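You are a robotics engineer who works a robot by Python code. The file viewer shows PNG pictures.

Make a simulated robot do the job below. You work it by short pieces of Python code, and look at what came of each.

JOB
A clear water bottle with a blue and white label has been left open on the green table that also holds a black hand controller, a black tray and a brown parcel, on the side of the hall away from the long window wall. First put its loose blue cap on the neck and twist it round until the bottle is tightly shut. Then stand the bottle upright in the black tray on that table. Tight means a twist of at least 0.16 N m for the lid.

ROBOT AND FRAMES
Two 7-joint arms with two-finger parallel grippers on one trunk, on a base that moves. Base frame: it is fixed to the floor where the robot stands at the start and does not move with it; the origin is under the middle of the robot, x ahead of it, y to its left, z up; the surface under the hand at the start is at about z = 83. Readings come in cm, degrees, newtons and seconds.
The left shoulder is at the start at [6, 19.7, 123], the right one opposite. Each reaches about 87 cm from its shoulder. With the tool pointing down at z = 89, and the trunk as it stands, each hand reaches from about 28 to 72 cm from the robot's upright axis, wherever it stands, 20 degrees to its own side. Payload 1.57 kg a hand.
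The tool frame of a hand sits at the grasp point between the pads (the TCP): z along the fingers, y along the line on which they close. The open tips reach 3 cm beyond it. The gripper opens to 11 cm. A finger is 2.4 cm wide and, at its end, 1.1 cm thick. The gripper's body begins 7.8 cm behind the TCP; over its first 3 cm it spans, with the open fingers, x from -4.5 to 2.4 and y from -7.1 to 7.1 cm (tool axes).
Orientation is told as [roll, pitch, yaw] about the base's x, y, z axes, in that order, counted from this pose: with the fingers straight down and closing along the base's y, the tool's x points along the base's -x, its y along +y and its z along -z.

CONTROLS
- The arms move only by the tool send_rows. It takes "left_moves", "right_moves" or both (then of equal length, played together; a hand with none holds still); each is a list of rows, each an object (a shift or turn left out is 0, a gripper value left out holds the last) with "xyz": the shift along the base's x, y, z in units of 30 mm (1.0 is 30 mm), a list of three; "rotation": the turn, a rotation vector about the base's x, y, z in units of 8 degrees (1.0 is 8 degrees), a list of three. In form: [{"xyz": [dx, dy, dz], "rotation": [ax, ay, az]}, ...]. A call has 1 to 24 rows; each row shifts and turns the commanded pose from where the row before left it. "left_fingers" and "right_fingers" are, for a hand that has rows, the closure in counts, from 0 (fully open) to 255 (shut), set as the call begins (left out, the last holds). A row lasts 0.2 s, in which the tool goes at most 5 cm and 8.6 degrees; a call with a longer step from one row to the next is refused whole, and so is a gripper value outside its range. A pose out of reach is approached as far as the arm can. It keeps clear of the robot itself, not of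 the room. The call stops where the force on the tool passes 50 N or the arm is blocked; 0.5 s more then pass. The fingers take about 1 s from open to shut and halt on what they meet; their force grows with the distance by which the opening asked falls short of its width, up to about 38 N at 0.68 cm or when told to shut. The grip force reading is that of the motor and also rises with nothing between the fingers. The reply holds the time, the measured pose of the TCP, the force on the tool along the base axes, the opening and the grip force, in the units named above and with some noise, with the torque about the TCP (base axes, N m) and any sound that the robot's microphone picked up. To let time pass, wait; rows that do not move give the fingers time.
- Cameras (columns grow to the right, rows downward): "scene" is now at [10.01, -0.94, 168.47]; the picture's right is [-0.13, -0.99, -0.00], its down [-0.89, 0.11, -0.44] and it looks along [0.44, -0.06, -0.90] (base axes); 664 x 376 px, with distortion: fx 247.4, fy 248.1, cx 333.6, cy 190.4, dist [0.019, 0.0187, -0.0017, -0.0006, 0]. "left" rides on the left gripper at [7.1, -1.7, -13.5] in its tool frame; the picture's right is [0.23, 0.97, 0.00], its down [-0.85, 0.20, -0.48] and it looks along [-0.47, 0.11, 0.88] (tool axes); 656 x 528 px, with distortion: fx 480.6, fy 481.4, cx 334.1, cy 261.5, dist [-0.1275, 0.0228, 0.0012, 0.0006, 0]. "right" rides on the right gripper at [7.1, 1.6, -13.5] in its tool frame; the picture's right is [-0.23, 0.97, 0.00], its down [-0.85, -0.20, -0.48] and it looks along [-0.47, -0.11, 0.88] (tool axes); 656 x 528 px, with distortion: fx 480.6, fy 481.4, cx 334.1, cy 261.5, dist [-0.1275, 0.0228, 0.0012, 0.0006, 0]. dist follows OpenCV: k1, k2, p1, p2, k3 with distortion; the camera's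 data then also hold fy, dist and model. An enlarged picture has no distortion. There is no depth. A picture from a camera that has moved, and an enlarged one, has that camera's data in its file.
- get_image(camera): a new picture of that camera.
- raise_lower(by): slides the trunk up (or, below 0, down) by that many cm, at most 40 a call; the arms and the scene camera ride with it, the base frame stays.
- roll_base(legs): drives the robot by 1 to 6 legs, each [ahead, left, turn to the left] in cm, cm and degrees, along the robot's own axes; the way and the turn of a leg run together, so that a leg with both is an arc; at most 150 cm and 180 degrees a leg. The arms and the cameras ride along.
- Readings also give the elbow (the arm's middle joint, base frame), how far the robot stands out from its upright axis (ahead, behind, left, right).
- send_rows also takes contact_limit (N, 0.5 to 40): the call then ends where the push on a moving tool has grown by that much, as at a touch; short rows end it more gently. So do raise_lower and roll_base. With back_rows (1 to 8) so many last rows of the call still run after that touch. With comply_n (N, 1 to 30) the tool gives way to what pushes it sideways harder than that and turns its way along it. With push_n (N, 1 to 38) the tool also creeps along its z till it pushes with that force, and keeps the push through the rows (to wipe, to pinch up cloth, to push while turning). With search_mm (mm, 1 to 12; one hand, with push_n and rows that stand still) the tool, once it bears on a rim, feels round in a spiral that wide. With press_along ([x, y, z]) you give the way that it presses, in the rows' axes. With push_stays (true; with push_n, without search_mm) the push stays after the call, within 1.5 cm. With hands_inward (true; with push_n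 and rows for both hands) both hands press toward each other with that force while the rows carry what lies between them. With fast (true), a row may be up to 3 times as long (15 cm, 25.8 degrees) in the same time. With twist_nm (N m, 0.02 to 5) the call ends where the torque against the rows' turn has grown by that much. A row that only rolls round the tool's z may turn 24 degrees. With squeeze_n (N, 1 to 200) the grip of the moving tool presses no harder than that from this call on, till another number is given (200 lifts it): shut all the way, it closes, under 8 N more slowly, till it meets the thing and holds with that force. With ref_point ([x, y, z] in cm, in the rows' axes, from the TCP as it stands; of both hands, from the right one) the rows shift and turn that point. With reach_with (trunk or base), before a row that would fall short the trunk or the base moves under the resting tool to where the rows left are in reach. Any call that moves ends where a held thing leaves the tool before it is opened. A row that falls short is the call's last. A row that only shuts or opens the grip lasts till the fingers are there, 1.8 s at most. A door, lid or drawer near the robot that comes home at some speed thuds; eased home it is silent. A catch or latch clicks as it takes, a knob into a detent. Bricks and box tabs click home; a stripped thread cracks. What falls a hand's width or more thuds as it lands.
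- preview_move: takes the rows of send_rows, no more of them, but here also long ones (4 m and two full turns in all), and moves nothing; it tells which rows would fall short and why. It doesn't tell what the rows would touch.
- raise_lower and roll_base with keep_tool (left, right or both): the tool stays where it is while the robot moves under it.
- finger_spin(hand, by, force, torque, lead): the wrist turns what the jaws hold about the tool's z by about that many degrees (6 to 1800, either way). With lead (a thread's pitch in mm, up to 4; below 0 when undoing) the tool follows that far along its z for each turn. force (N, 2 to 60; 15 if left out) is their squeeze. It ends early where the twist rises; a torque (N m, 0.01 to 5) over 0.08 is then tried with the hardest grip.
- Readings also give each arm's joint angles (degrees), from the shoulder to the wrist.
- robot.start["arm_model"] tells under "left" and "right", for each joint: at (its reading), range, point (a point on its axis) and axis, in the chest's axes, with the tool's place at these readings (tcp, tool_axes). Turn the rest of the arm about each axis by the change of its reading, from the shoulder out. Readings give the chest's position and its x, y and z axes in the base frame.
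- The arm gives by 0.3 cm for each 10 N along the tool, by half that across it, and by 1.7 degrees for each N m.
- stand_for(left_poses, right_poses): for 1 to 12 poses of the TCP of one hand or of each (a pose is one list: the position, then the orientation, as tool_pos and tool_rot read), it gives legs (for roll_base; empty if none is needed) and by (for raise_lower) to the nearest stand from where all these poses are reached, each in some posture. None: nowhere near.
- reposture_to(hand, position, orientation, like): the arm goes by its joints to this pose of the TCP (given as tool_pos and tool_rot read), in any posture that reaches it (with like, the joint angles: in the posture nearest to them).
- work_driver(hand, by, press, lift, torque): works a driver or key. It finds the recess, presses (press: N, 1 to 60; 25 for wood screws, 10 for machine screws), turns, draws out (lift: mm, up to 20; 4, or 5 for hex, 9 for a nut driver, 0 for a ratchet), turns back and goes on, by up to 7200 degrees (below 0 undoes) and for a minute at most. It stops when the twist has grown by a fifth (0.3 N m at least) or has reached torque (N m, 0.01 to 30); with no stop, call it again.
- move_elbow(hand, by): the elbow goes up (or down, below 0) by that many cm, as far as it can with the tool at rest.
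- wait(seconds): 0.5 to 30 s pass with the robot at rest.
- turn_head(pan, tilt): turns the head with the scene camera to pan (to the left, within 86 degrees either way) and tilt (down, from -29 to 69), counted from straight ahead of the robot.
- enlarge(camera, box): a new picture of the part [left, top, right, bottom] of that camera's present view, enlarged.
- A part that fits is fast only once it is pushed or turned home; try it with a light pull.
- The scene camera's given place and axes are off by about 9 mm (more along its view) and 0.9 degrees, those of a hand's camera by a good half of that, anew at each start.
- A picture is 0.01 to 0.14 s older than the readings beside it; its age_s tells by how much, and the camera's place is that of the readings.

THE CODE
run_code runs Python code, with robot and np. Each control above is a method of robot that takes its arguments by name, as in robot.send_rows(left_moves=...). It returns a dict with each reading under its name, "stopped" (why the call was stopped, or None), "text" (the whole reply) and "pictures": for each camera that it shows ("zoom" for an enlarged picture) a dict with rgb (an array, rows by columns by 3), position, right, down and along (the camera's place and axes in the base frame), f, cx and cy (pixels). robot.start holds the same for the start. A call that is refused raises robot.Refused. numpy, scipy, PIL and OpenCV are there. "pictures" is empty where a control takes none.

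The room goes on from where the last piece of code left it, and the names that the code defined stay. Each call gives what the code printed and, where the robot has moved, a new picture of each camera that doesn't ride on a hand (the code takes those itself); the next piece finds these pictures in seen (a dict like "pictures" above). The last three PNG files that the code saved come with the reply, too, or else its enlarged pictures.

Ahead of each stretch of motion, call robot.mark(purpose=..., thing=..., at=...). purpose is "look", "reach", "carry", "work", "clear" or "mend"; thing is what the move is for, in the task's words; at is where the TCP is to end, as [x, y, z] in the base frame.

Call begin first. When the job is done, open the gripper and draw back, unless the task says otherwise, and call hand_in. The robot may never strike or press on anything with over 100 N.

Request:
begin()

```text
The code runs in /workdir/runs/start0.
t: 0.0
left_tool_pos: [44.43, 7.23, 127.93]
left_tool_rot: [0.0, 0.1, -0.1]
left_force: [0.1, -0.5, 0.3]
left_torque: [0.01, 0.03, 0.01]
left_gripper_width: 10.99
left_grip_force: 0.0
left_joint angles: [-16.2, 10.3, 2.1, 87.4, -0.4, 82.3, 18.2]
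left_elbow: [14.92, 17.11, 152.76]
right_tool_pos: [36.94, -25.9, 125.79]
right_tool_rot: [0.0, 0.1, 0.0]
right_force: [0.4, 0.8, -0.2]
right_torque: [-0.03, 0.01, 0.0]
right_gripper_width: 11.0
right_grip_force: 0.1
right_joint angles: [-1.8, -6.0, -12.2, 109.6, -1.3, 76.3, -10.0]
right_elbow: [6.11, -20.6, 154.2]
trunk travel left (down, up): [-72.5, 26.5]
robot x, y, heading: [-0.08, -0.07, 0.0]
stands out: [49.1, 29.0, 28.0, 33.1]
chest position: [0.18, -0.15, 122.9]
chest axes: [[1.0, 0.0, -0.0015], [0.0, 1.0, 0.0006], [0.0015, -0.0006, 1.0]]
head pan, tilt: [-7.2, 63.6]
at 0 s; pictures: scene
```

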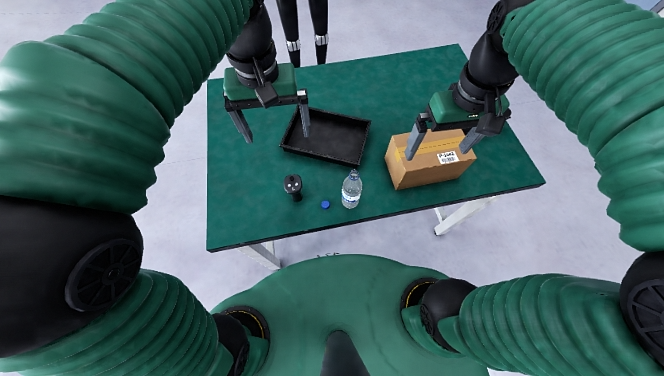

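```python
import numpy as np, cv2
from PIL import Image
print(robot.start.keys())
print(robot.start['arm_model'])
s=robot.start['pictures']['scene']
print({k:v for k,v in s.items() if k!='rgb'})
r=robot.enlarge(camera='scene',box=[270,150,390,230])
z=r['pictures']['zoom']; print({k:v for k,v in z.items() if k!='rgb'}, z['rgb'].shape)
Image.fromarray(z['rgb']).save('z1.png')
for c in ['left','right']:
    r=robot.get_image(camera=c)
    p=r['pictures'][c]; print({k:v for k,v in p.items() if k!='rgb'})
    Image.fromarray(p['rgb']).save(c+'.png')
```

```text
dict_keys(['stopped', 'text', 't', 'left_tool_pos', 'left_tool_rot', 'left_force', 'left_torque', 'left_gripper_width', 'left_grip_force', 'left_joint angles', 'left_elbow', 'right_tool_pos', 'right_tool_rot', 'right_force', 'right_torque', 'right_gripper_width', 'right_grip_force', 'right_joint angles', 'right_elbow', 'trunk travel left (down, up)', 'robot x, y, heading', 'stands out', 'chest position', 'chest axes', 'head pan, tilt', 'pictures', 'arm_model'])
{'left': {'at': [-16.17, 10.34, 2.06, 87.35, -0.38, 82.28, 18.25], 'range': [[-129.0, 129.0], [-18.0, 155.0], [-147.0, 147.0], [2.0, 147.0], [-164.0, 164.0], [-115.0, 115.0], [-172.0, 172.0]], 'point': [[5.83, 19.78, -9.91], [5.81, 19.79, 0.09], [7.41, 19.33, 9.26], [14.44, 17.16, 30.03], [24.21, 13.96, 32.24], [44.01, 7.43, 29.46], [44.03, 7.42, 22.46]], 'axis': [[-0.0015, 0.0006, 1.0], [0.2785, 0.9604, -0.0001], [-0.1709, 0.0494, -0.984], [0.3123, 0.95, -0.0065], [-0.9414, 0.3104, 0.1322], [0.3132, 0.9497, 0.0001], [-0.0021, 0.0006, 1.0]], 'slides': [False, False, False, False, False, False, False], 'tcp': [44.06, 7.41, 5.16], 'tool_axes': [[-1.0, 0.0, -0.0021], [0.0, 1.0, -0.0006], [0.0021, -0.0006, -1.0]]}, 'right': {'at': [-1.81, -6.02, -12.17, 109.59, -1.28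, 76.28, -9.98], 'range': [[-129.0, 129.0], [-18.0, 155.0], [-147.0, 147.0], [2.0, 147.0], [-164.0, 164.0], [-115.0, 115.0], [-172.0, 172.0]], 'point': [[5.83, -19.66, -9.88], [5.81, -19.65, 0.12], [4.82, -19.68, 9.38], [5.98, -20.38, 31.37], [16.26, -22.27, 32.49], [36.4, -25.81, 27.54], [36.42, -25.82, 20.54]], 'axis': [[0.0015, -0.0006, -1.0], [-0.0316, 0.9995, -0.0006], [-0.1064, -0.0028, 0.9943], [0.1786, 0.9837, 0.0218], [0.9572, -0.1685, -0.2353], [0.1734, 0.9848, 0.0001], [0.002, -0.0003, -1.0]], 'slides': [False, False, False, False, False, False, False], 'tcp': [36.45, -25.82, 3.24], 'tool_axes': [[-1.0, 0.0002, -0.002], [0.0002, 1.0, -0.0003], [0.002, -0.0003, -1.0]]}}
{'position': array([ 10.01,  -0.94, 168.47]), 'right': array([-1.255e-01, -9.921e-01, -4.000e-04]), 'down': array([-0.8896,  0.1127, -0.4426]), 'along': array([ 0.4392, -0.0552, -0.8967]), 'f': 247.4, 'cx': 333.6, 'cy': 190.4, 'fy': 248.1, 'dist': array([ 0.019 ,  0.0187, -0.0017, -0.0006,  0.    ]), 'model': 'radial', 'age_s': 0.097}
{'position': array([ 10.01,  -0.94, 168.47]), 'right': array([-1.255e-01, -9.921e-01, -4.000e-04]), 'down': array([-0.8896,  0.1127, -0.4426]), 'along': array([ 0.4392, -0.0552, -0.8967]), 'f': 1169.4, 'cx': 348.7, 'cy': 189.9, 'age_s': 0.097} (377, 664, 3)
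{'position': array([ 37.34,   5.61, 141.52]), 'right': array([-0.2256,  0.9743, -0.0018]), 'down': array([0.8556, 0.199 , 0.4779]), 'along': array([ 0.4659,  0.1063, -0.8784]), 'f': 480.6, 'cx': 334.1, 'cy': 261.5, 'fy': 481.4, 'dist': array([-0.1275,  0.0228,  0.0012,  0.0006,  0.    ]), 'model': 'radial', 'age_s': 0.116}
{'position': array([ 29.67, -24.28, 139.46]), 'right': array([0.2274, 0.9738, 0.0013]), 'down': array([ 0.8552, -0.2003,  0.478 ]), 'along': array([ 0.4657, -0.1076, -0.8784]), 'f': 480.6, 'cx': 334.1, 'cy': 261.5, 'fy': 481.4, 'dist': array([-0.1275,  0.0228,  0.0012,  0.0006,  0.    ]), 'model': 'radial', 'age_s': 0.114}
at 0 s; pictures: z1.png, left.png, right.png
```

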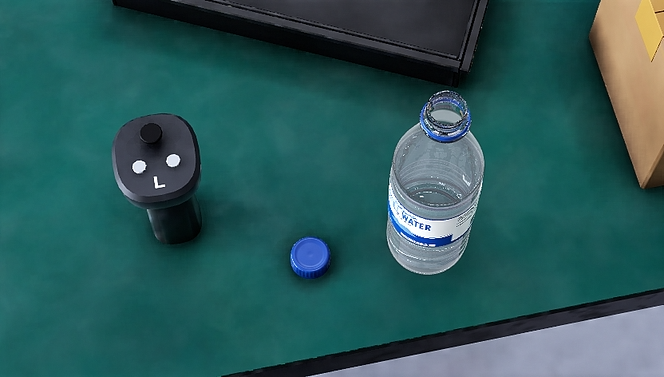

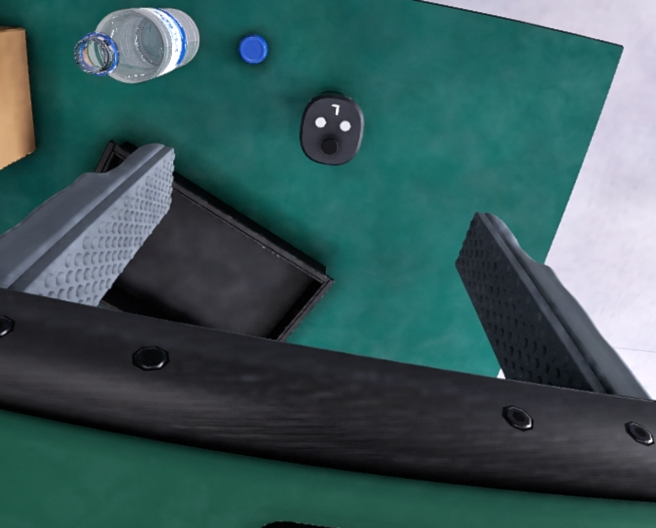

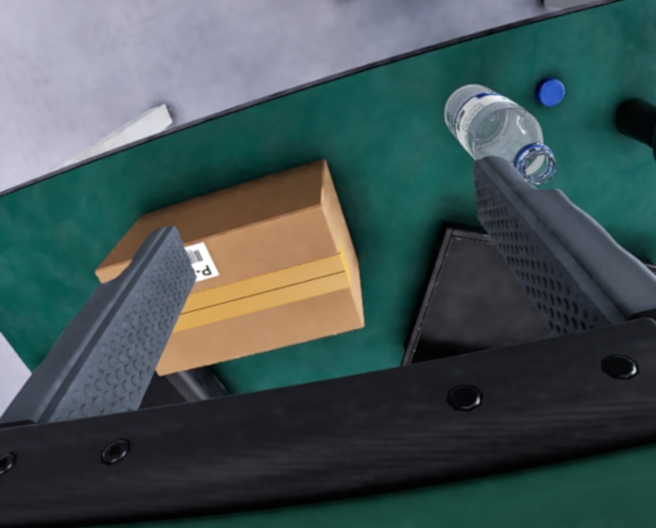

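```python
from scipy.spatial.transform import Rotation as Rot
def ray(p,u,v):
    f=p['f']; fy=p.get('fy',f)
    if p.get('dist') is not None:
        K=np.array([[f,0,p['cx']],[0,fy,p['cy']],[0,0,1.]])
        x,y=cv2.undistortPointsIter(np.array([[[u,v]]],float),K,np.array(p['dist']),None,None,(3,100,1e-9))[0,0]
    else:
        x=(u-p['cx'])/f; y=(v-p['cy'])/fy
    d=x*np.array(p['right'])+y*np.array(p['down'])+np.array(p['along'])
    return np.array(p['position'],float),d/np.linalg.norm(d)
def proj(p,X):
    X=np.atleast_2d(np.array(X,float))-p['position']
    c=np.stack([X@p['right'],X@p['down'],X@p['along']],1)
    f=p['f']; fy=p.get('fy',f)
    K=np.array([[f,0,p['cx']],[0,fy,p['cy']],[0,0,1.]])
    d=np.array(p['dist']) if p.get('dist') is not None else np.zeros(5)
    return cv2.projectPoints(c,np.zeros(3),np.zeros(3),K,d)[0][:,0]
def onz(p,u,v,z):
    o,d=ray(p,u,v); return o+d*(z-o[2])/d[2]
def tri(obs):
    A=np.zeros((3,3));b=np.zeros(3);rs=[]
    for p,u,v in obs:
        o,d=ray(p,u,v);M=np.eye(3)-np.outer(d,d);A+=M;b+=M@o;rs.append((o,M))
    X=np.linalg.solve(A,b)
    return X,[float(np.linalg.norm(M@(X-o))) for o,M in rs]
def zoom(cam,box,name):
    z=robot.enlarge(camera=cam,box=box)['pictures']['zoom']
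    Image.fromarray(z['rgb']).save(name+'.png'); return z
def img(cam,name=None):
    z=robot.get_image(camera=cam)['pictures'][cam]
    Image.fromarray(z['rgb']).save((name or cam)+'.png'); return z
S0=s
L0=robot.get_image(camera='left')['pictures']['left']; R0=robot.get_image(camera='right')['pictures']['right']
zL=zoom('left',[60,0,290,130],'zL'); zR=zoom('right',[420,60,600,205],'zR'); zS=zoom('scene',[310,160,380,215],'zS')
for z in (zL,zR,zS): print(z['rgb'].shape,z['f'],z['cx'],z['cy'])
```

```text
(527, 656, 3) 1237.0 770.7 781.2
(527, 656, 3) 1597.9 -287.5 715.6
(377, 664, 3) 1699.3 253.6 208.1
at 0 s; pictures: zL.png, zR.png, zS.png
```

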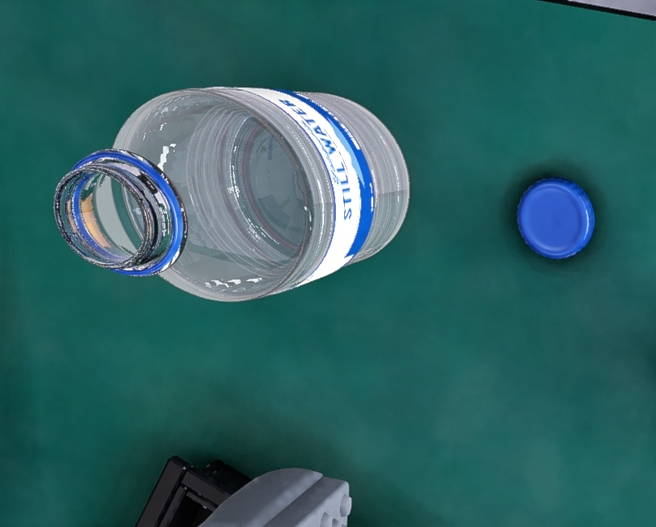

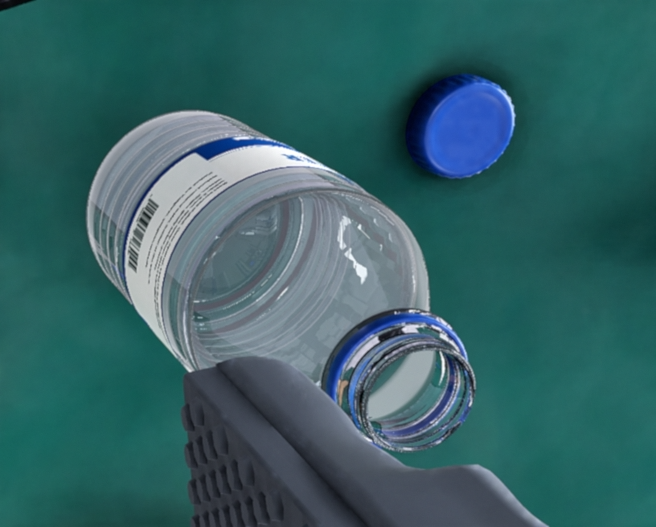

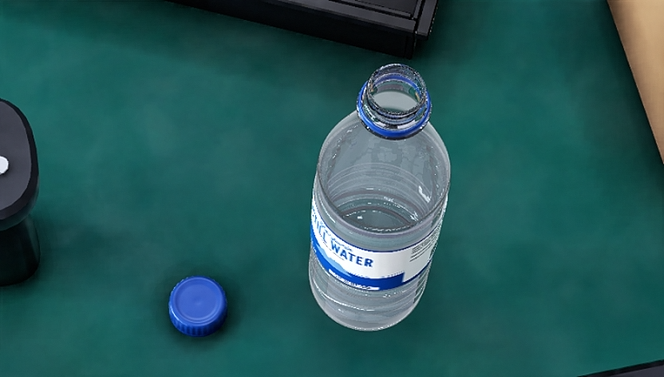

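```python
cap=[(zL,553,218),(zR,468,126),(zS,197,301)]
neck=[(zL,104,216),(zR,417,395),(zS,396,90)]
for n,o in (('cap',cap),('neck',neck)):
    print(n,tri(o),'LR',tri(o[:2]),'LS',tri([o[0],o[2]]),'RS',tri(o[1:]))
zT=zoom('scene',[255,90,400,185],'zT')
zT2=zoom('left',[70,120,360,355],'zT2')
zT3=zoom('right',[380,200,600,380],'zT3')
```

```text
cap (array([43.40218215, -2.48158284, 87.29319762]), [0.4898666335371137, 1.0999023192321404, 1.2990550495253967]) LR (array([43.12180957, -2.34828517, 85.19359311]), [0.189033721035096, 0.18903372103509267]) LS (array([42.78622192, -1.88653635, 91.58742074]), [0.4215220015834362, 0.4215220015834337]) RS (array([43.39554117, -2.77060033, 87.82689556]), [1.1719366175688875, 1.1719366175688957])
neck (array([ 44.11093958, -11.37639327, 105.87333796]), [0.5030705287692987, 0.8305900186260209, 1.1797880919082233]) LR (array([ 43.81509174, -11.42033516, 104.81918348]), [0.11066744959752206, 0.110667449597526]) LS (array([ 43.78623567, -10.63693209, 107.90705392]), [0.6661569124087758, 0.6661569124087955]) RS (array([ 44.06492394, -11.5900386 , 106.42865938]), [0.9792107552190691, 0.9792107552190882])
at 0 s; pictures: zT.png, zT2.png, zT3.png
```

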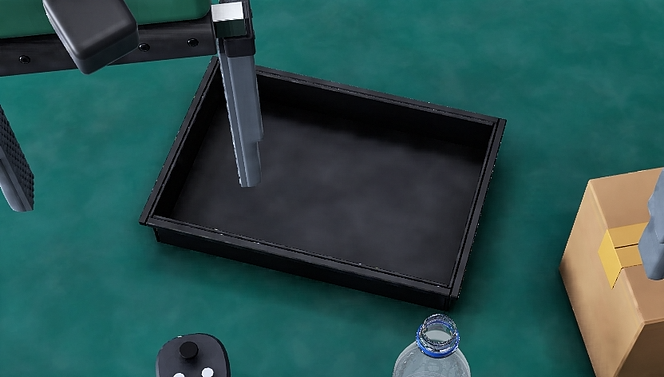

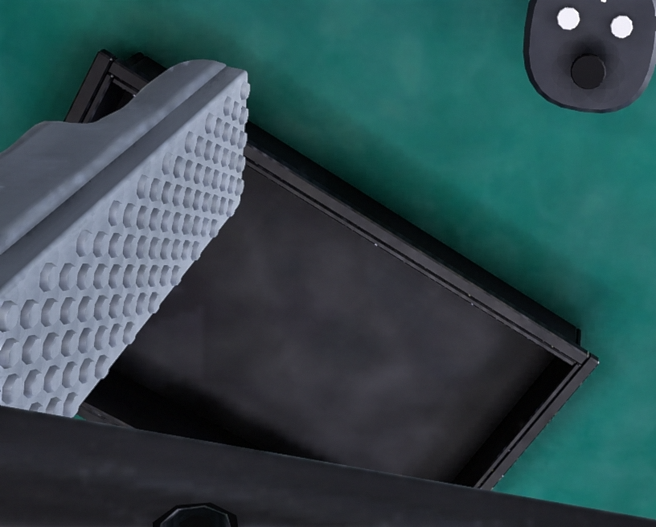

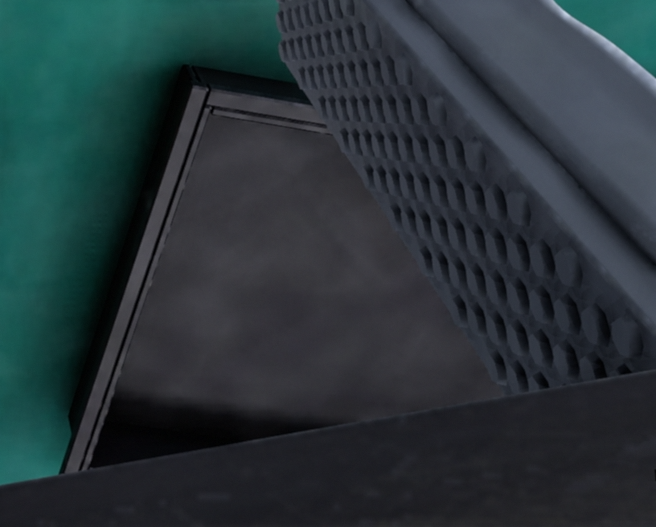

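```python
np.set_printoptions(precision=2,suppress=True)
print('tray near-right top',tri([(zT2,103,50),(zT3,193,83)]), tri([(zT2,103,50),(zT3,193,83),(zT,458,297)]))
for z in (87,88,89):
    print(z,'L',onz(zT2,103,50,z),onz(zT2,599,360,z),'R',onz(zT3,193,83,z))
    print('  S',[onz(zT,u,v,z) for u,v in ((458,297),(139,222),(215,57),(506,120))])
print('parcel')
for z in (93,95,97):
    print(z,[onz(R0,u,v,z) for u,v in ((325,160),(364,327),(96,272),(158,375))])
print('parcel top near-left',tri([(R0,325,160),(L0,25,28)]),tri([(R0,364,327),(L0,35,150)]))
zP=zoom('scene',[370,110,500,200],'zP')
print('edge',[onz(R0,u,v,83) for u,v in ((0,193),(300,87),(610,2))],[onz(L0,u,v,83) for u,v in ((420,1),(623,46))])
print('edge S',[onz(S0,u,v,83) for u,v in ((207,250),(545,182),(458,44),(207,80))])
print('controller',onz(L0,333,124,92),onz(L0,333,124,94), tri([(L0,333,124),(S0,293,184)]))
Image.fromarray(cv2.resize(S0['rgb'],None,fx=2,fy=2,interpolation=cv2.INTER_CUBIC)).save('S2.png')
```

```text
tray near-right top (array([ 55.83, -16.51,  87.89]), [0.24286435194359773, 0.24286435194359518]) (array([ 55.89, -16.34,  89.78]), [0.615938411557456, 1.1874476390238815, 1.610885816937773])
87 L [ 56.39 -16.97  87.  ] [69.04 12.93 87.  ] R [ 56.01 -16.33  87.  ]
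  S [array([ 59.46, -17.12,  87.  ]), array([72.26, 13.24, 87.  ]), array([93.63,  4.24, 87.  ]), array([ 80.69, -25.99,  87.  ])]
88 L [ 56.04 -16.56  88.  ] [68.46 12.79 88.  ] R [ 55.51 -16.48  88.  ]
  S [array([ 58.86, -16.92,  88.  ]), array([71.49, 13.07, 88.  ]), array([92.6 ,  4.18, 88.  ]), array([ 79.82, -25.68,  88.  ])]
89 L [ 55.69 -16.14  89.  ] [67.88 12.66 89.  ] R [ 55.01 -16.63  89.  ]
  S [array([ 58.25, -16.72,  89.  ]), array([70.73, 12.9 , 89.  ]), array([91.58,  4.12, 89.  ]), array([ 78.95, -25.37,  89.  ])]
parcel
93 [array([ 42.94, -28.25,  93.  ]), array([ 63.75, -28.52,  93.  ]), array([ 49.37, -56.96,  93.  ]), array([ 65.37, -56.03,  93.  ])]
95 [array([ 42.37, -28.08,  95.  ]), array([ 62.29, -28.34,  95.  ]), array([ 48.52, -55.55,  95.  ]), array([ 63.84, -54.67,  95.  ])]
97 [array([ 41.8 , -27.91,  97.  ]), array([ 60.82, -28.15,  97.  ]), array([ 47.67, -54.15,  97.  ]), array([ 62.3, -53.3,  97. ])]
parcel top near-left (array([ 45.67, -29.06,  84.27]), [0.23616211856885286, 0.23616211856884525]) (array([ 61.03, -26.85,  91.32]), [3.590335769494007, 3.5903357694940192])
edge [array([ 39.45, -71.88,  83.  ]), array([ 36.8 , -29.85,  83.  ]), array([34.77,  5.87, 83.  ])] [array([34.25, 14.54, 83.  ]), array([32.34, 39.43, 83.  ])]
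edge S [array([34.77, 39.6 , 83.  ]), array([ 45.11, -87.  ,  83.  ]), array([128.92, -82.35,  83.  ]), array([118.52,  47.19,  83.  ])]
controller [48.02  7.87 92.  ] [47.59  7.78 94.  ] (array([ 45.75,   7.1 , 102.8 ]), [0.28909871930401193, 0.28909871930400877])
at 0 s; pictures: zP.png, S2.png
```

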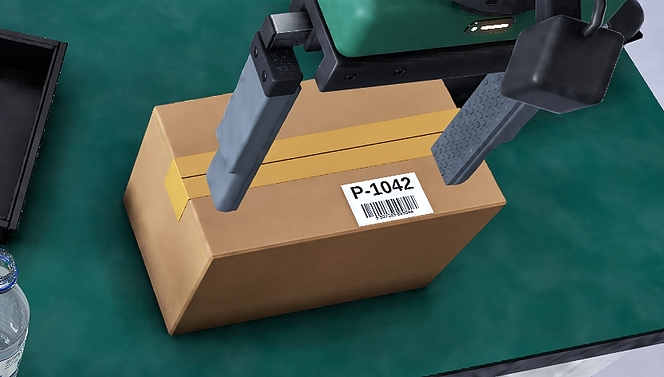

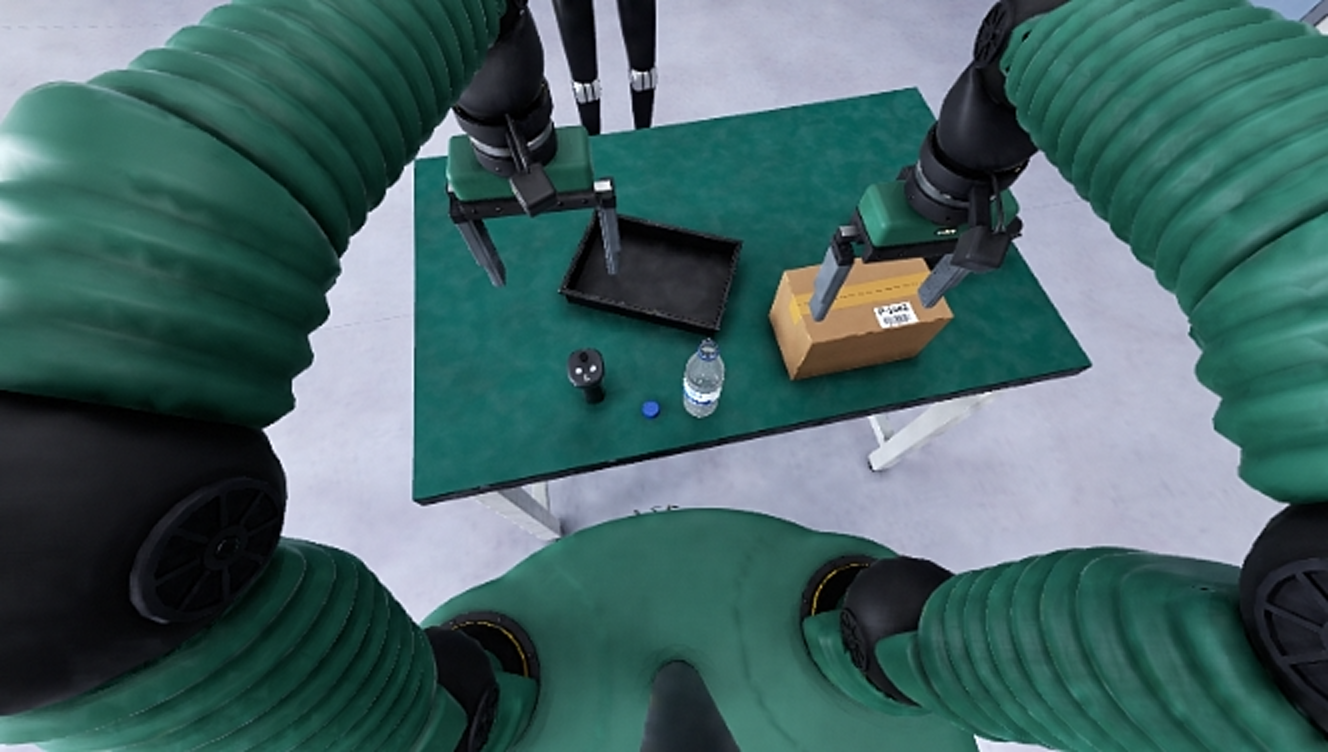

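```python
fL1=zoom('left',[110,125,220,213],'fL1'); fL2=zoom('left',[430,195,540,283],'fL2')
fR1=zoom('right',[115,210,225,298],'fR1'); fR2=zoom('right',[445,140,555,228],'fR2')
def stack(ps,name): Image.fromarray(np.hstack([p['rgb'] for p in ps])).save(name+'.png')
def Rtool(rpy): return Rot.from_euler('xyz',rpy,degrees=True).as_matrix()@np.diag([-1,1,-1.])
st=robot.start
def t2b(st,h,P): return np.array(st[h+'_tool_pos'])+np.atleast_2d(P)@Rtool(st[h+'_tool_rot']).T
for n,p,h,sg in (('fL1',fL1,'left',-1),('fL2',fL2,'left',1),('fR1',fR1,'right',-1),('fR2',fR2,'right',1)):
    print(n,p['f'],proj(p,t2b(st,h,[[1.2,sg*5.5,3],[-1.2,sg*5.5,3],[1.2,sg*5.5,1],[-1.2,sg*5.5,1]])).tolist())
stack([fL1,fL2],'a');stack([fR1,fR2],'b')
import os
for n in ('fL1','fL2','fR1','fR2'): os.remove(n+'.png')
```

```text
fL1 2661.5 [[494.15355540995756, 214.03020225111504], [463.3157060293978, 552.9480094089319], [400.7291192600602, 315.5112094626919], [373.0052420256708, 684.0107108053611]]
fL2 2740.6 [[305.5724236188872, 173.68070931327662], [177.73493483936033, 479.44501771991025], [396.801479745474, 310.7768700834752], [250.23264795029627, 638.4978295848321]]
fR1 2718.8 [[445.7737220465949, 106.10386604366235], [570.6248664474498, 405.86957178353896], [357.75415109664686, 242.8296702636893], [500.6665100293907, 563.7811461457429]]
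fR2 2688.7 [[184.88762690498004, 149.08026943865855], [215.65830461511712, 487.1407268675158], [278.4475717020997, 253.28352793983697], [306.1168787533536, 620.3741336939869]]
at 0 s; pictures: a.png, b.png
```

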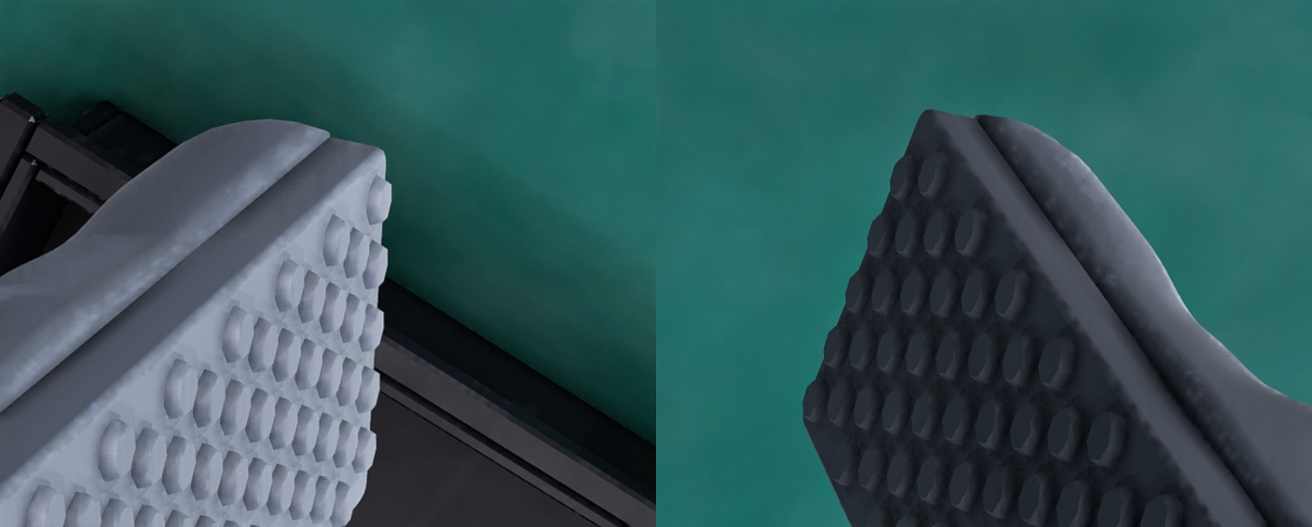

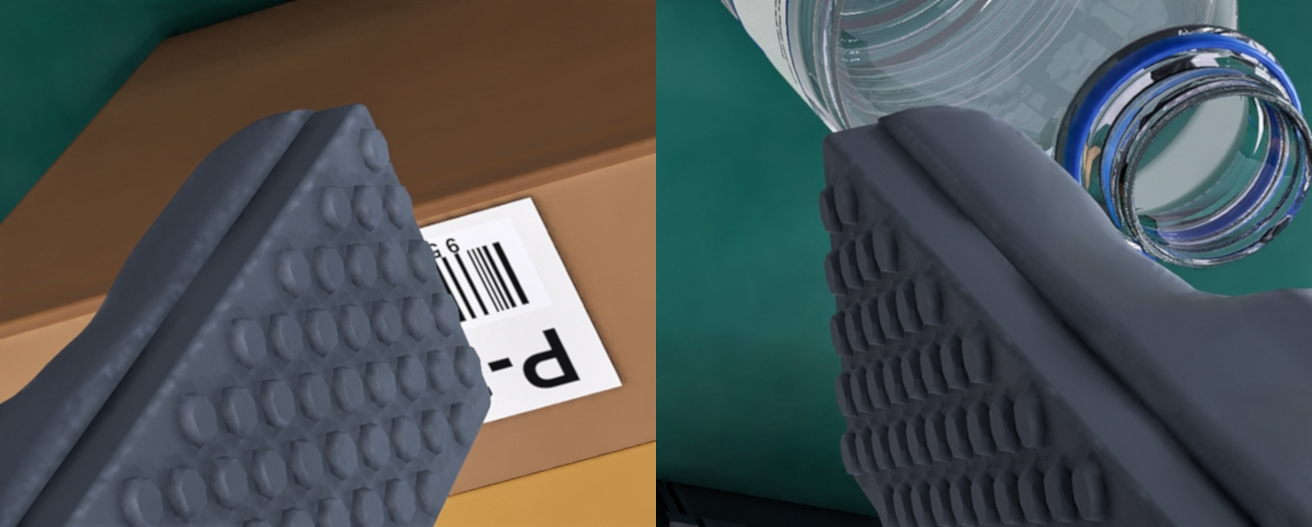

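```python
from scipy.optimize import least_squares
from scipy.spatial.transform import Slerp
ST=dict(robot.start)
def upd(r):
    global ST
    ST={**ST,**{k:v for k,v in r.items() if k not in('pictures',)}}; return r
def pose(h): return np.array(ST[h+'_tool_pos'],float),Rtool(ST[h+'_tool_rot'])
def Rdown(yaw): return Rtool([0,0,yaw])
def Rside(az,p): return Rtool([0,-(90-p),az])
def path(p0,R0,wps,n,ease=True):
    """wps: list of (pos,R); smooth path through them in n rows"""
    from scipy.interpolate import PchipInterpolator as P
    ps=np.array([p0]+[w[0] for w in wps],float); Rs=Rot.from_matrix([R0]+[w[1] for w in wps])
    d=np.maximum(np.linalg.norm(np.diff(ps,axis=0),axis=1)/5,np.degrees((Rs[1:]*Rs[:-1].inv()).magnitude())/8.6)+1e-6
    s=np.r_[0,np.cumsum(d)]/d.sum()
    w=np.ones(n)
    if ease and n>=5: w[0]=w[-1]=0.4; w[1]=w[-2]=0.8
    t=np.clip(np.r_[0,np.cumsum(w)]/w.sum(),0,1)
    pp=P(s,ps)(t); rr=Slerp(s,Rs)(np.clip(t,0,s[-1]))
    return [{'xyz':((pp[i+1]-pp[i])/3).tolist(),'rotation':(np.degrees((rr[i+1]*rr[i].inv()).as_rotvec())/8).tolist()} for i in range(n)]
def rows(h,wps,n,ease=True):
    p,R=pose(h); return path(p,R,wps,n,ease)
def mx(rw): return max(np.linalg.norm(r['xyz'])*3 for r in rw),max(np.linalg.norm(r['rotation'])*8 for r in rw)
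# ---- bundle adjustment of the hand camera mounts
OBS=[]   # (hand,pic,u,v,name,sigma_px)
FOBS=[]  # (hand,pic,toolpos,toolR,u,v,sx,sy,halfgap)
MOUNT={'left':np.array([7.1,-1.7,-13.5]),'right':np.array([7.1,1.6,-13.5])}
def corr(p,m):
    A=np.stack([p['right'],p['down'],p['along']],1).astype(float)
    U,_,Vt=np.linalg.svd(A);A=U@Vt
    q=dict(p); q['position']=np.array(p['position'])+A@m[:3]
    B=A@Rot.from_rotvec(np.radians(m[3:])).as_matrix()
    q['right'],q['down'],q['along']=B[:,0],B[:,1],B[:,2]; return q
M={'left':np.zeros(6),'right':np.zeros(6),'scene':np.zeros(6)}
PT={}
def ba(verbose=True):
    names=sorted({o[4] for o in OBS}); cams=['left','right','scene']
    for n in names:
        if n not in PT: PT[n]=tri([(o[1],o[2],o[3]) for o in OBS if o[4]==n])[0]
    x0=np.r_[np.concatenate([M[c] for c in cams]),[0.1,1.15,3.0],np.concatenate([PT[n] for n in names])]
    def res(x,lab=False):
        m={c:x[6*i:6*i+6] for i,c in enumerate(cams)}; g=x[18:21]; P={n:x[21+3*i:24+3*i] for i,n in enumerate(names)}
        r=[m['left']/0.3,m['right']/0.3,m['scene']/np.array([.5,.5,.9,.55,.55,.55]),(g-[0.1,1.15,3.0])/[0.07,0.07,0.07]]
        for h,p,u,v,n,sg in OBS:
            e=(proj(corr(p,m[h]),P[n])[0]-[u,v]); sig=np.hypot(sg,p['f']*0.0012)
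            r.append(e/sig)
            if lab: print('  ',h,n,(e/sig).round(1))
        for h,p,tp,tR,u,v,sx,sy,hg in FOBS:
            X=tp+tR@np.array([sx*g[1],sy*(hg+g[0]),g[2]])
            e=(proj(corr(p,m[h]),X)[0]-[u,v])/(p['f']*0.003); r.append(e)
            if lab: print('  ',h,'finger',e.round(1))
        return np.concatenate(r)
    so=least_squares(res,x0); x=so.x
    for i,c in enumerate(cams): M[c]=x[6*i:6*i+6]
    C=np.sqrt(np.diag(np.linalg.inv(so.jac.T@so.jac)))
    for i,n in enumerate(names): PT[n]=x[21+3*i:24+3*i]; print(n,PT[n],'+-',C[21+3*i:24+3*i])
    print(M,x[18:21],'cost',so.cost)
    if verbose: res(x,True)
def toolfrompic(h,p):
    A=np.stack([p['right'],p['down'],p['along']],1); R=A@CAMAX[h].T
    return np.array(p['position'])-R@CAMPOS[h],R
CAMAX={};CAMPOS={}
for h,p in (('left',robot.start['pictures'].get('left',L0)),('right',R0)):
    tp,tR=pose(h); CAMAX[h]=tR.T@np.stack([p['right'],p['down'],p['along']],1); CAMPOS[h]=tR.T@(p['position']-tp); print(h,CAMPOS[h],CAMAX[h].T)
    CAMPOS[h]=MOUNT[h]
for h,p,u,v,sx,sy in (('left',fL1,385,150,1,-1),('left',fL1,366,482,-1,-1),('left',fL2,274,110,1,1),('left',fL2,147,415,-1,1),
                      ('right',fR1,362,103,1,-1),('right',fR1,487,402,-1,-1),('right',fR2,170,138,1,1),('right',fR2,192,472,-1,1)):
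    FOBS.append((h,p,*toolfrompic(h,p),u,v,sx,sy,5.5))
for n,o in (('cap',cap),('neck',neck),('trayNR',[(zT2,103,50),(zT3,193,83),(zT,458,297)])):
    for h,(p,u,v) in zip(('left','right','scene'),o): OBS.append((h,p,u,v,n,2))
OBS+= [('left',zT2,599,360,'trayNL',2),('scene',zT,139,222,'trayNL',2)]
ba()
B=PT['neck'].copy(); C=PT['cap'].copy()
Rg=Rside(40,28); print(Rg)
G=np.array([B[0],B[1],93.0])
rw=rows('right',[(G-11*Rg[:,2],Rg),(G,Rg)],18); lw=rows('left',[(np.array([C[0],C[1]+1,108]),Rdown(-90)),(np.array([C[0],C[1],86.3]),Rdown(-90))],18)
print(mx(rw),mx(lw))
print(robot.preview_move(left_moves=lw,right_moves=rw)['text'])
```

```text
left [  7.11  -1.63 -13.58] [[ 0.23  0.97  0.  ]
 [-0.85  0.2  -0.48]
 [-0.47  0.11  0.88]]
right [  7.29   1.62 -13.66] [[-0.23  0.97 -0.  ]
 [-0.85 -0.2  -0.48]
 [-0.47 -0.11  0.88]]
cap [43.55 -1.67 84.42] +- [0.2  0.17 0.6 ]
neck [ 44.15 -10.92 104.34] +- [0.13 0.1  0.29]
trayNL [69.65 13.73 86.34] +- [1.89 0.53 3.07]
trayNR [ 56.33 -16.03  87.3 ] +- [0.31 0.17 0.61]
{'left': array([0.42, 0.49, 0.21, 0.14, 0.2 , 0.42]), 'right': array([ 0.29, -0.2 ,  0.07, -0.49,  0.11,  0.07]), 'scene': array([-0.23,  0.47,  0.29, -1.18, -0.15,  0.08])} [0.13 1.16 2.99] cost 11.185209380886318
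   left cap [ 0. -0.]
   right cap [0.1 0.2]
   scene cap [0.1 0.3]
   left neck [ 0.3 -0.6]
   right neck [-0.1  0.5]
   scene neck [-0.3 -0.3]
   left trayNR [-0. -0.]
   right trayNR [0.1 0.3]
   scene trayNR [-0.   0.6]
   left trayNL [ 0.2 -0. ]
   scene trayNL [ 0.2 -0.1]
   left finger [ 0.4 -0.3]
   left finger [-0.1  0.5]
   left finger [-0.5  0.4]
   left finger [0.2 0.2]
   right finger [-0.1  0.5]
   right finger [ 0.3 -0.2]
   right finger [-0.5 -0.5]
   right finger [ 0.6 -0.6]
[[-0.36 -0.64  0.68]
 [-0.3   0.77  0.57]
 [-0.88  0.   -0.47]]
(np.float64(3.582270278839486), np.float64(5.590830440564587)) (np.float64(5.083232861394191), np.float64(7.759979210562983))
right hand would fall short: row 7, 8, 9, 10, 11, 12, 13, 14, 15, 16, 17, 18 (row 7: joint 4 at its end (1 is at the shoulder); short by 0.5 cm and 1.0 degrees; another posture of the arm reaches the last pose; with reach_with the robot looks for a place from which the rows are in reach)
at 0 s; pictures: scene
```

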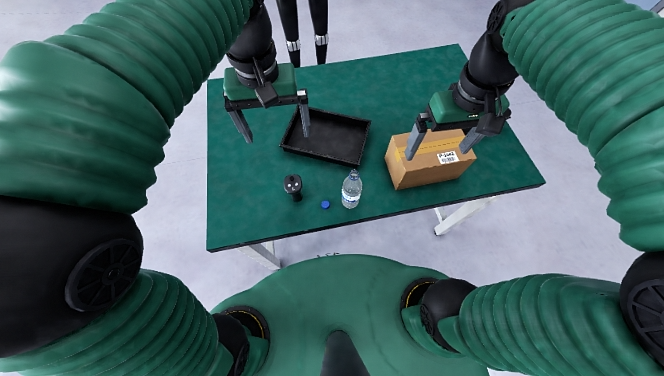

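```python
for az,p in ((45,30),(50,28),(55,28),(60,28)):
    Rg=Rside(az,p)
    pre=G-9*Rg[:,2]
    p0,Rr=pose('right')
    mid=(np.array([39.5,-23.5,108.]),Slerp([0,1],Rot.from_matrix([Rr,Rg]))(0.5).as_matrix())
    rw=rows('right',[mid,(pre,Rg),(G,Rg)],18)
    r=robot.preview_move(right_moves=rw)
    print(az,p,mx(rw),r['text'][:400], [k for k in r if k not in('text',)])
```

```text
45 30 (np.float64(3.149425853997369), np.float64(5.443727440295716)) right hand would fall short: row 9, 10, 11, 12, 13, 14 (row 9: joint 4 at its end (1 is at the shoulder); short by 0.4 cm and 1.0 degrees; another posture of the arm reaches the last pose; with reach_with the robot looks for a place from which the rows are in reach) ['stopped', 'right hand would fall short', 'pictures']
50 28 (np.float64(3.2203356952578592), np.float64(5.7077249253432365)) every row is in reach ['stopped', 'every row is in reach', 'pictures']
55 28 (np.float64(3.261907066849922), np.float64(5.888177785016078)) every row is in reach ['stopped', 'every row is in reach', 'pictures']
60 28 (np.float64(3.3016412605512584), np.float64(6.078431653727562)) every row is in reach ['stopped', 'every row is in reach', 'pictures']
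at 0 s; pictures: scene
```

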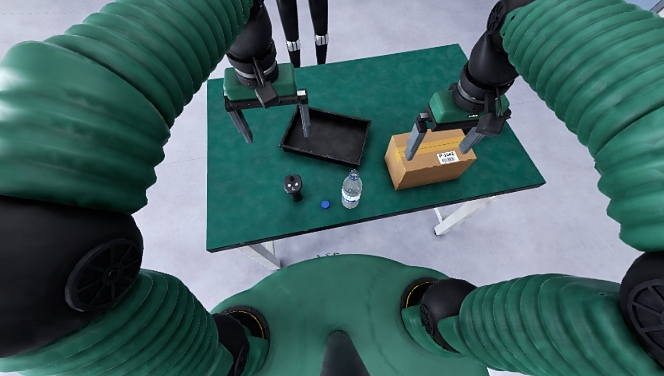

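```python
Rg=Rside(55,28); pre=G-9*Rg[:,2]
p0,Rr=pose('right')
mid=(np.array([39.0,-23.0,108.]),Slerp([0,1],Rot.from_matrix([Rr,Rg]))(0.6).as_matrix())
T=np.array([71,-7,93.5])
chk=rows('right',[mid,(pre,Rg),(G,Rg),(G+[3,0.5,9],Rside(52,28)),(T+[-3,0,9],Rside(30,28)),(T,Rside(28,28))],24)
print(robot.preview_move(right_moves=chk)['text'])
rw=rows('right',[mid,(pre,Rg)],14)
lw=rows('left',[(np.array([C[0],C[1]+0.3,105]),Rdown(-90))],14)
print(mx(rw),mx(lw))
pv=robot.preview_move(left_moves=lw,right_moves=rw)['text']; print(pv)
if 'every row' in pv:
    robot.mark(purpose='reach',thing='blue cap (left hand) and water bottle (right hand)',at=[C[0],C[1],86.2])
    r=upd(robot.send_rows(left_moves=lw,right_moves=rw,left_fingers=125,right_fingers=0)); print(r['text'])
    L1=img('left'); R1=img('right')
```

```text
every row is in reach
(np.float64(2.5029137514871076), np.float64(6.539202679399299)) (np.float64(1.9762661418239178), np.float64(7.250003524954934))
every row is in reach
t: 5.5
left_tool_pos: [43.51, -1.33, 104.96]
left_tool_rot: [-0.1, -0.3, -89.9]
left_force: [-0.5, -0.5, 0.4]
left_torque: [-0.02, 0.01, 0.02]
left_gripper_width: 5.59
left_grip_force: 0.1
left_joint angles: [-15.4, 29.9, 17.0, 105.4, -11.1, 46.2, -52.0]
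left_elbow: [23.62, 13.8, 148.24]
right_tool_pos: [39.34, -17.4, 97.46]
right_tool_rot: [0.5, -62.0, 54.6]
right_force: [-0.2, 0.2, -0.5]
right_torque: [-0.02, 0.01, -0.01]
right_gripper_width: 11.0
right_grip_force: 0.1
right_joint angles: [83.9, 68.4, 44.7, 136.8, 62.4, 18.2, -173.5]
right_elbow: [11.69, -49.18, 132.17]
left joints allow a turn about the tool's z of: [160.0, -60.0]
right joints allow a turn about the tool's z of: [360.0, -120.0]
trunk travel left (down, up): [-72.5, 26.5]
robot x, y, heading: [-0.08, -0.07, 0.0]
stands out: [49.2, 29.0, 27.8, 57.0]
chest position: [0.08, -0.15, 122.88]
chest axes: [[1.0, 0.0, -0.0014], [0.0, 1.0, 0.0017], [0.0014, -0.0017, 1.0]]
head pan, tilt: [-7.2, 63.6]
at 6 s; pictures: scene, left.png, right.png
```

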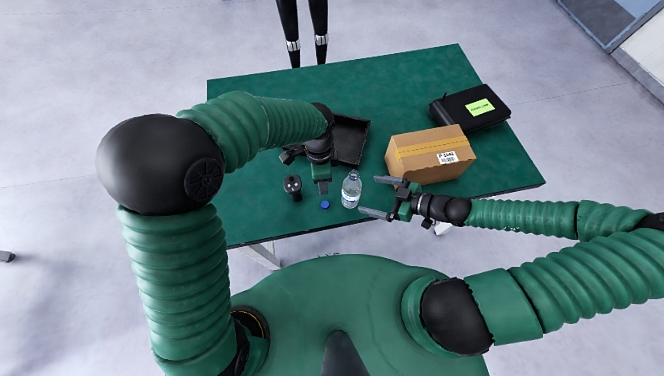

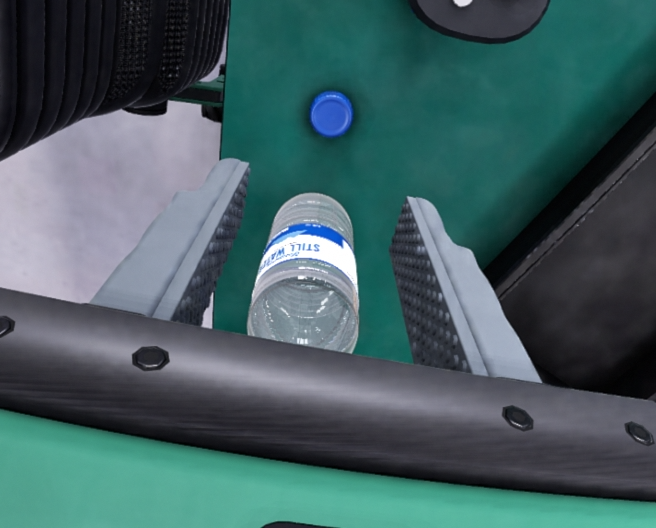

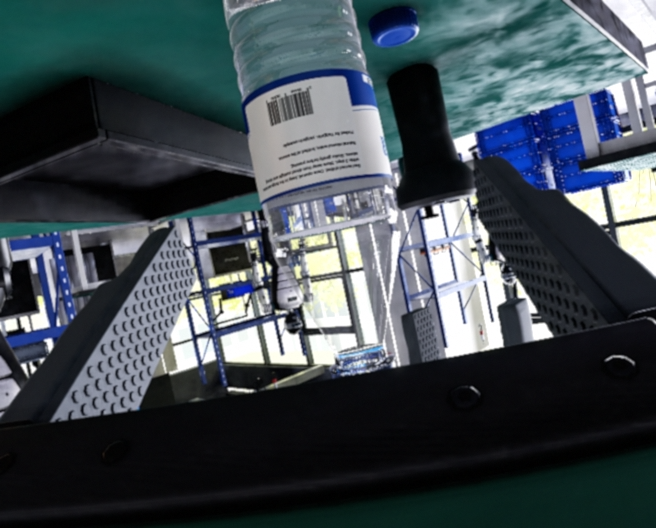

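```python
a1=zoom('left',[285,75,380,152],'t'); a2=zoom('right',[350,0,440,72],'t'); a3=zoom('right',[310,315,410,395],'t'); a4=zoom('right',[370,150,490,246],'t')
a5=zoom('right',[190,0,440,260],'t'); a6=zoom('left',[220,180,400,360],'t')
os.remove('t.png')
stack([a1,a2],'a');stack([a3,a4],'b');stack([a5,a6],'c')
```

```text
at 6 s; pictures: a.png, b.png, c.png
```

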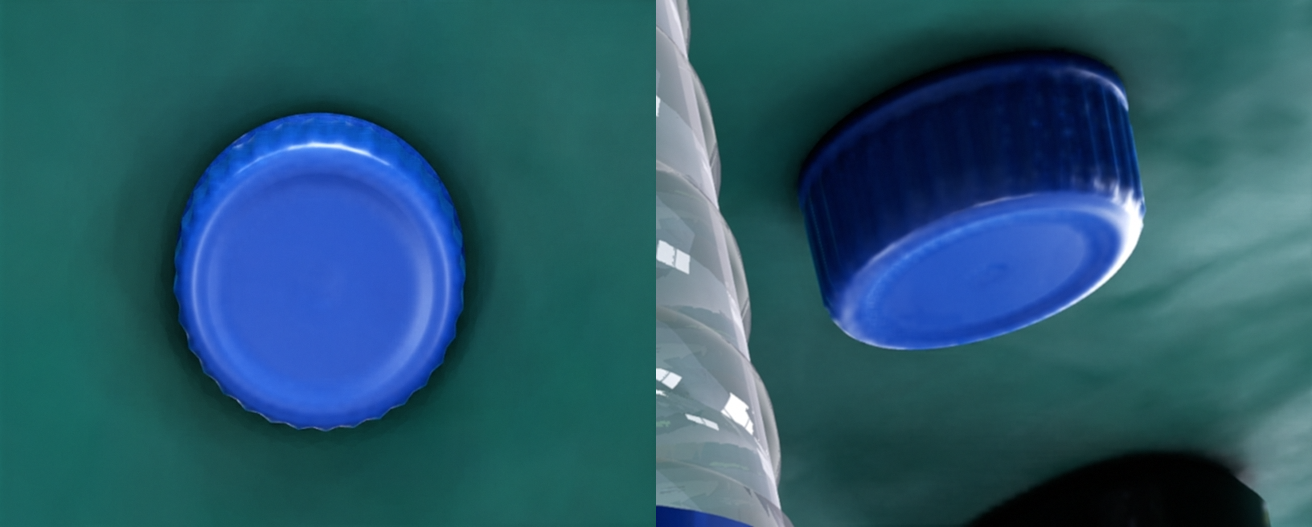

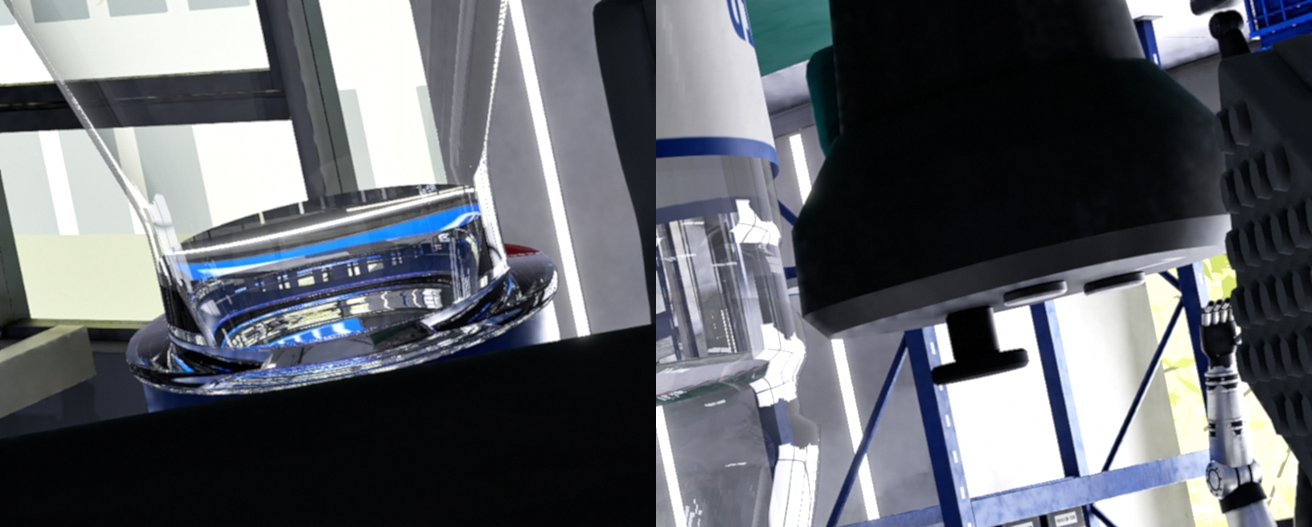

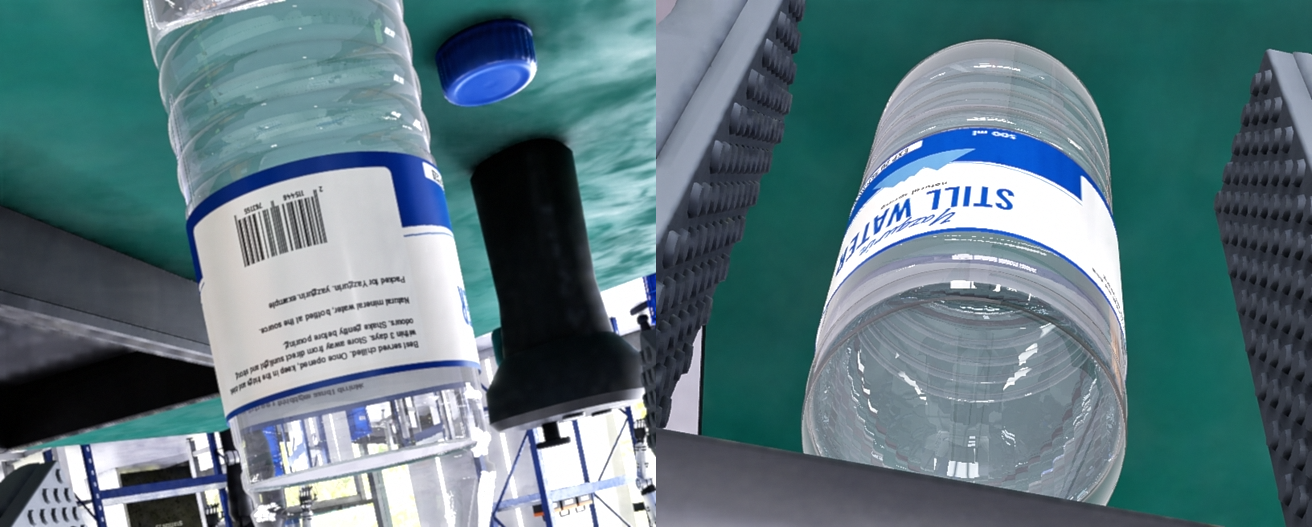

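```python
OBS+=[('left',a1,317,288,'cap',3),('right',a2,336,271,'cap',3),
 ('left',zT2,568,18,'dotR',1.5),('left',zT2,622,27,'dotL',1.5),('left',zT2,588,72,'stick',1.5),
 ('right',a4,379,294,'dotR',2),('right',a4,459,285,'dotL',2),('right',a4,324,371,'stick',3),
 ('scene',zT,189,350,'stick',2),('right',R1,99,137,'trayNR',2),('left',L1,462,0,'dotR',4)]
OBS.pop()
ba()
def circ(c,r,n=90):
    t=np.linspace(0,2*np.pi,n); return np.c_[c[0]+r*np.cos(t),c[1]+r*np.sin(t),np.full(n,c[2])]
def over(h,p,curves,col=(255,0,0)):
    im=p['rgb'].copy(); q=corr(p,M[h])
    for cv in curves:
        uv=proj(q,cv)
        cv2.polylines(im,[np.round(uv*16).astype(np.int32)],False,col,1,cv2.LINE_AA,4)
    return {'rgb':im}
B=PT['neck'].copy(); C=PT['cap'].copy()
print('flange',tri([(corr(a3,M['right']),343,317),(dict(position=np.array([B[0],B[1],200.]),right=np.array([1,0,0]),down=np.array([0,-1,0]),along=np.array([0,0,-1]),f=1,cx=0,cy=0),0,0)]))
bot=[circ([B[0],B[1],z],r) for z,r in ((83.5,3.25),(89,3.25),(94.5,3.25),(B[2],1.3),(B[2]-1.8,1.65))]
cp=[circ(C-[0,0,0.1],1.5),circ(C-[0,0,1.4],1.55)]
stack([over('left',a1,cp),over('right',a2,cp)],'a');stack([over('right',a5,bot),over('left',a6,bot)],'b');stack([over('left',zL,bot+cp),over('right',zR,bot+cp)],'c')
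```

```text
cap [43.63 -1.45 84.19] +- [0.04 0.05 0.07]
dotL [47.65  9.84 94.73] +- [0.07 0.1  0.08]
dotR [47.8   7.39 94.72] +- [0.07 0.1  0.08]
neck [ 44.2  -10.84 104.26] +- [0.08 0.06 0.15]
stick [49.73  8.72 95.62] +- [0.08 0.09 0.09]
trayNL [69.09 13.74 87.43] +- [1.62 0.42 2.62]
trayNR [ 56.38 -15.91  87.31] +- [0.13 0.1  0.15]
{'left': array([0.35, 0.46, 0.23, 0.03, 0.39, 0.49]), 'right': array([ 0.24, -0.2 ,  0.08, -0.49,  0.25,  0.11]), 'scene': array([-0.25,  0.46, -0.09, -1.17, -0.25,  0.29])} [0.12 1.16 2.98] cost 13.229277844547557
   left cap [0.9 0.2]
   right cap [0.3 0.1]
   scene cap [0.1 0.6]
   left neck [ 0.2 -0.5]
   right neck [-0.1  0.5]
   scene neck [-0.2 -0.2]
   left trayNR [-0.6 -0. ]
   right trayNR [0.4 0.5]
   scene trayNR [-0.   0.5]
   left trayNL [ 0.2 -0. ]
   scene trayNL [ 0.3 -0.1]
   left cap [-0.3  0.4]
   right cap [-0.3  0. ]
   left dotR [ 0.1 -0.2]
   left dotL [ 0.1 -0.1]
   left stick [ 0.  -0.3]
   right dotR [-0.1  0. ]
   right dotL [-0.1  0. ]
   right stick [-0.1 -0. ]
   scene stick [-0.3 -0.5]
   right trayNR [ 0.3 -0.5]
   left finger [ 0.3 -0.3]
   left finger [-0.1  0.5]
   left finger [-0.5  0.2]
   left finger [0.2 0.1]
   right finger [-0.1  0.6]
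   right finger [ 0.3 -0.1]
   right finger [-0.5 -0.5]
   right finger [ 0.6 -0.7]
flange (array([ 44.2 , -10.84, 102.7 ]), [0.009463744822385054, 0.009463744822389536])
at 6 s; pictures: a.png, b.png, c.png
```

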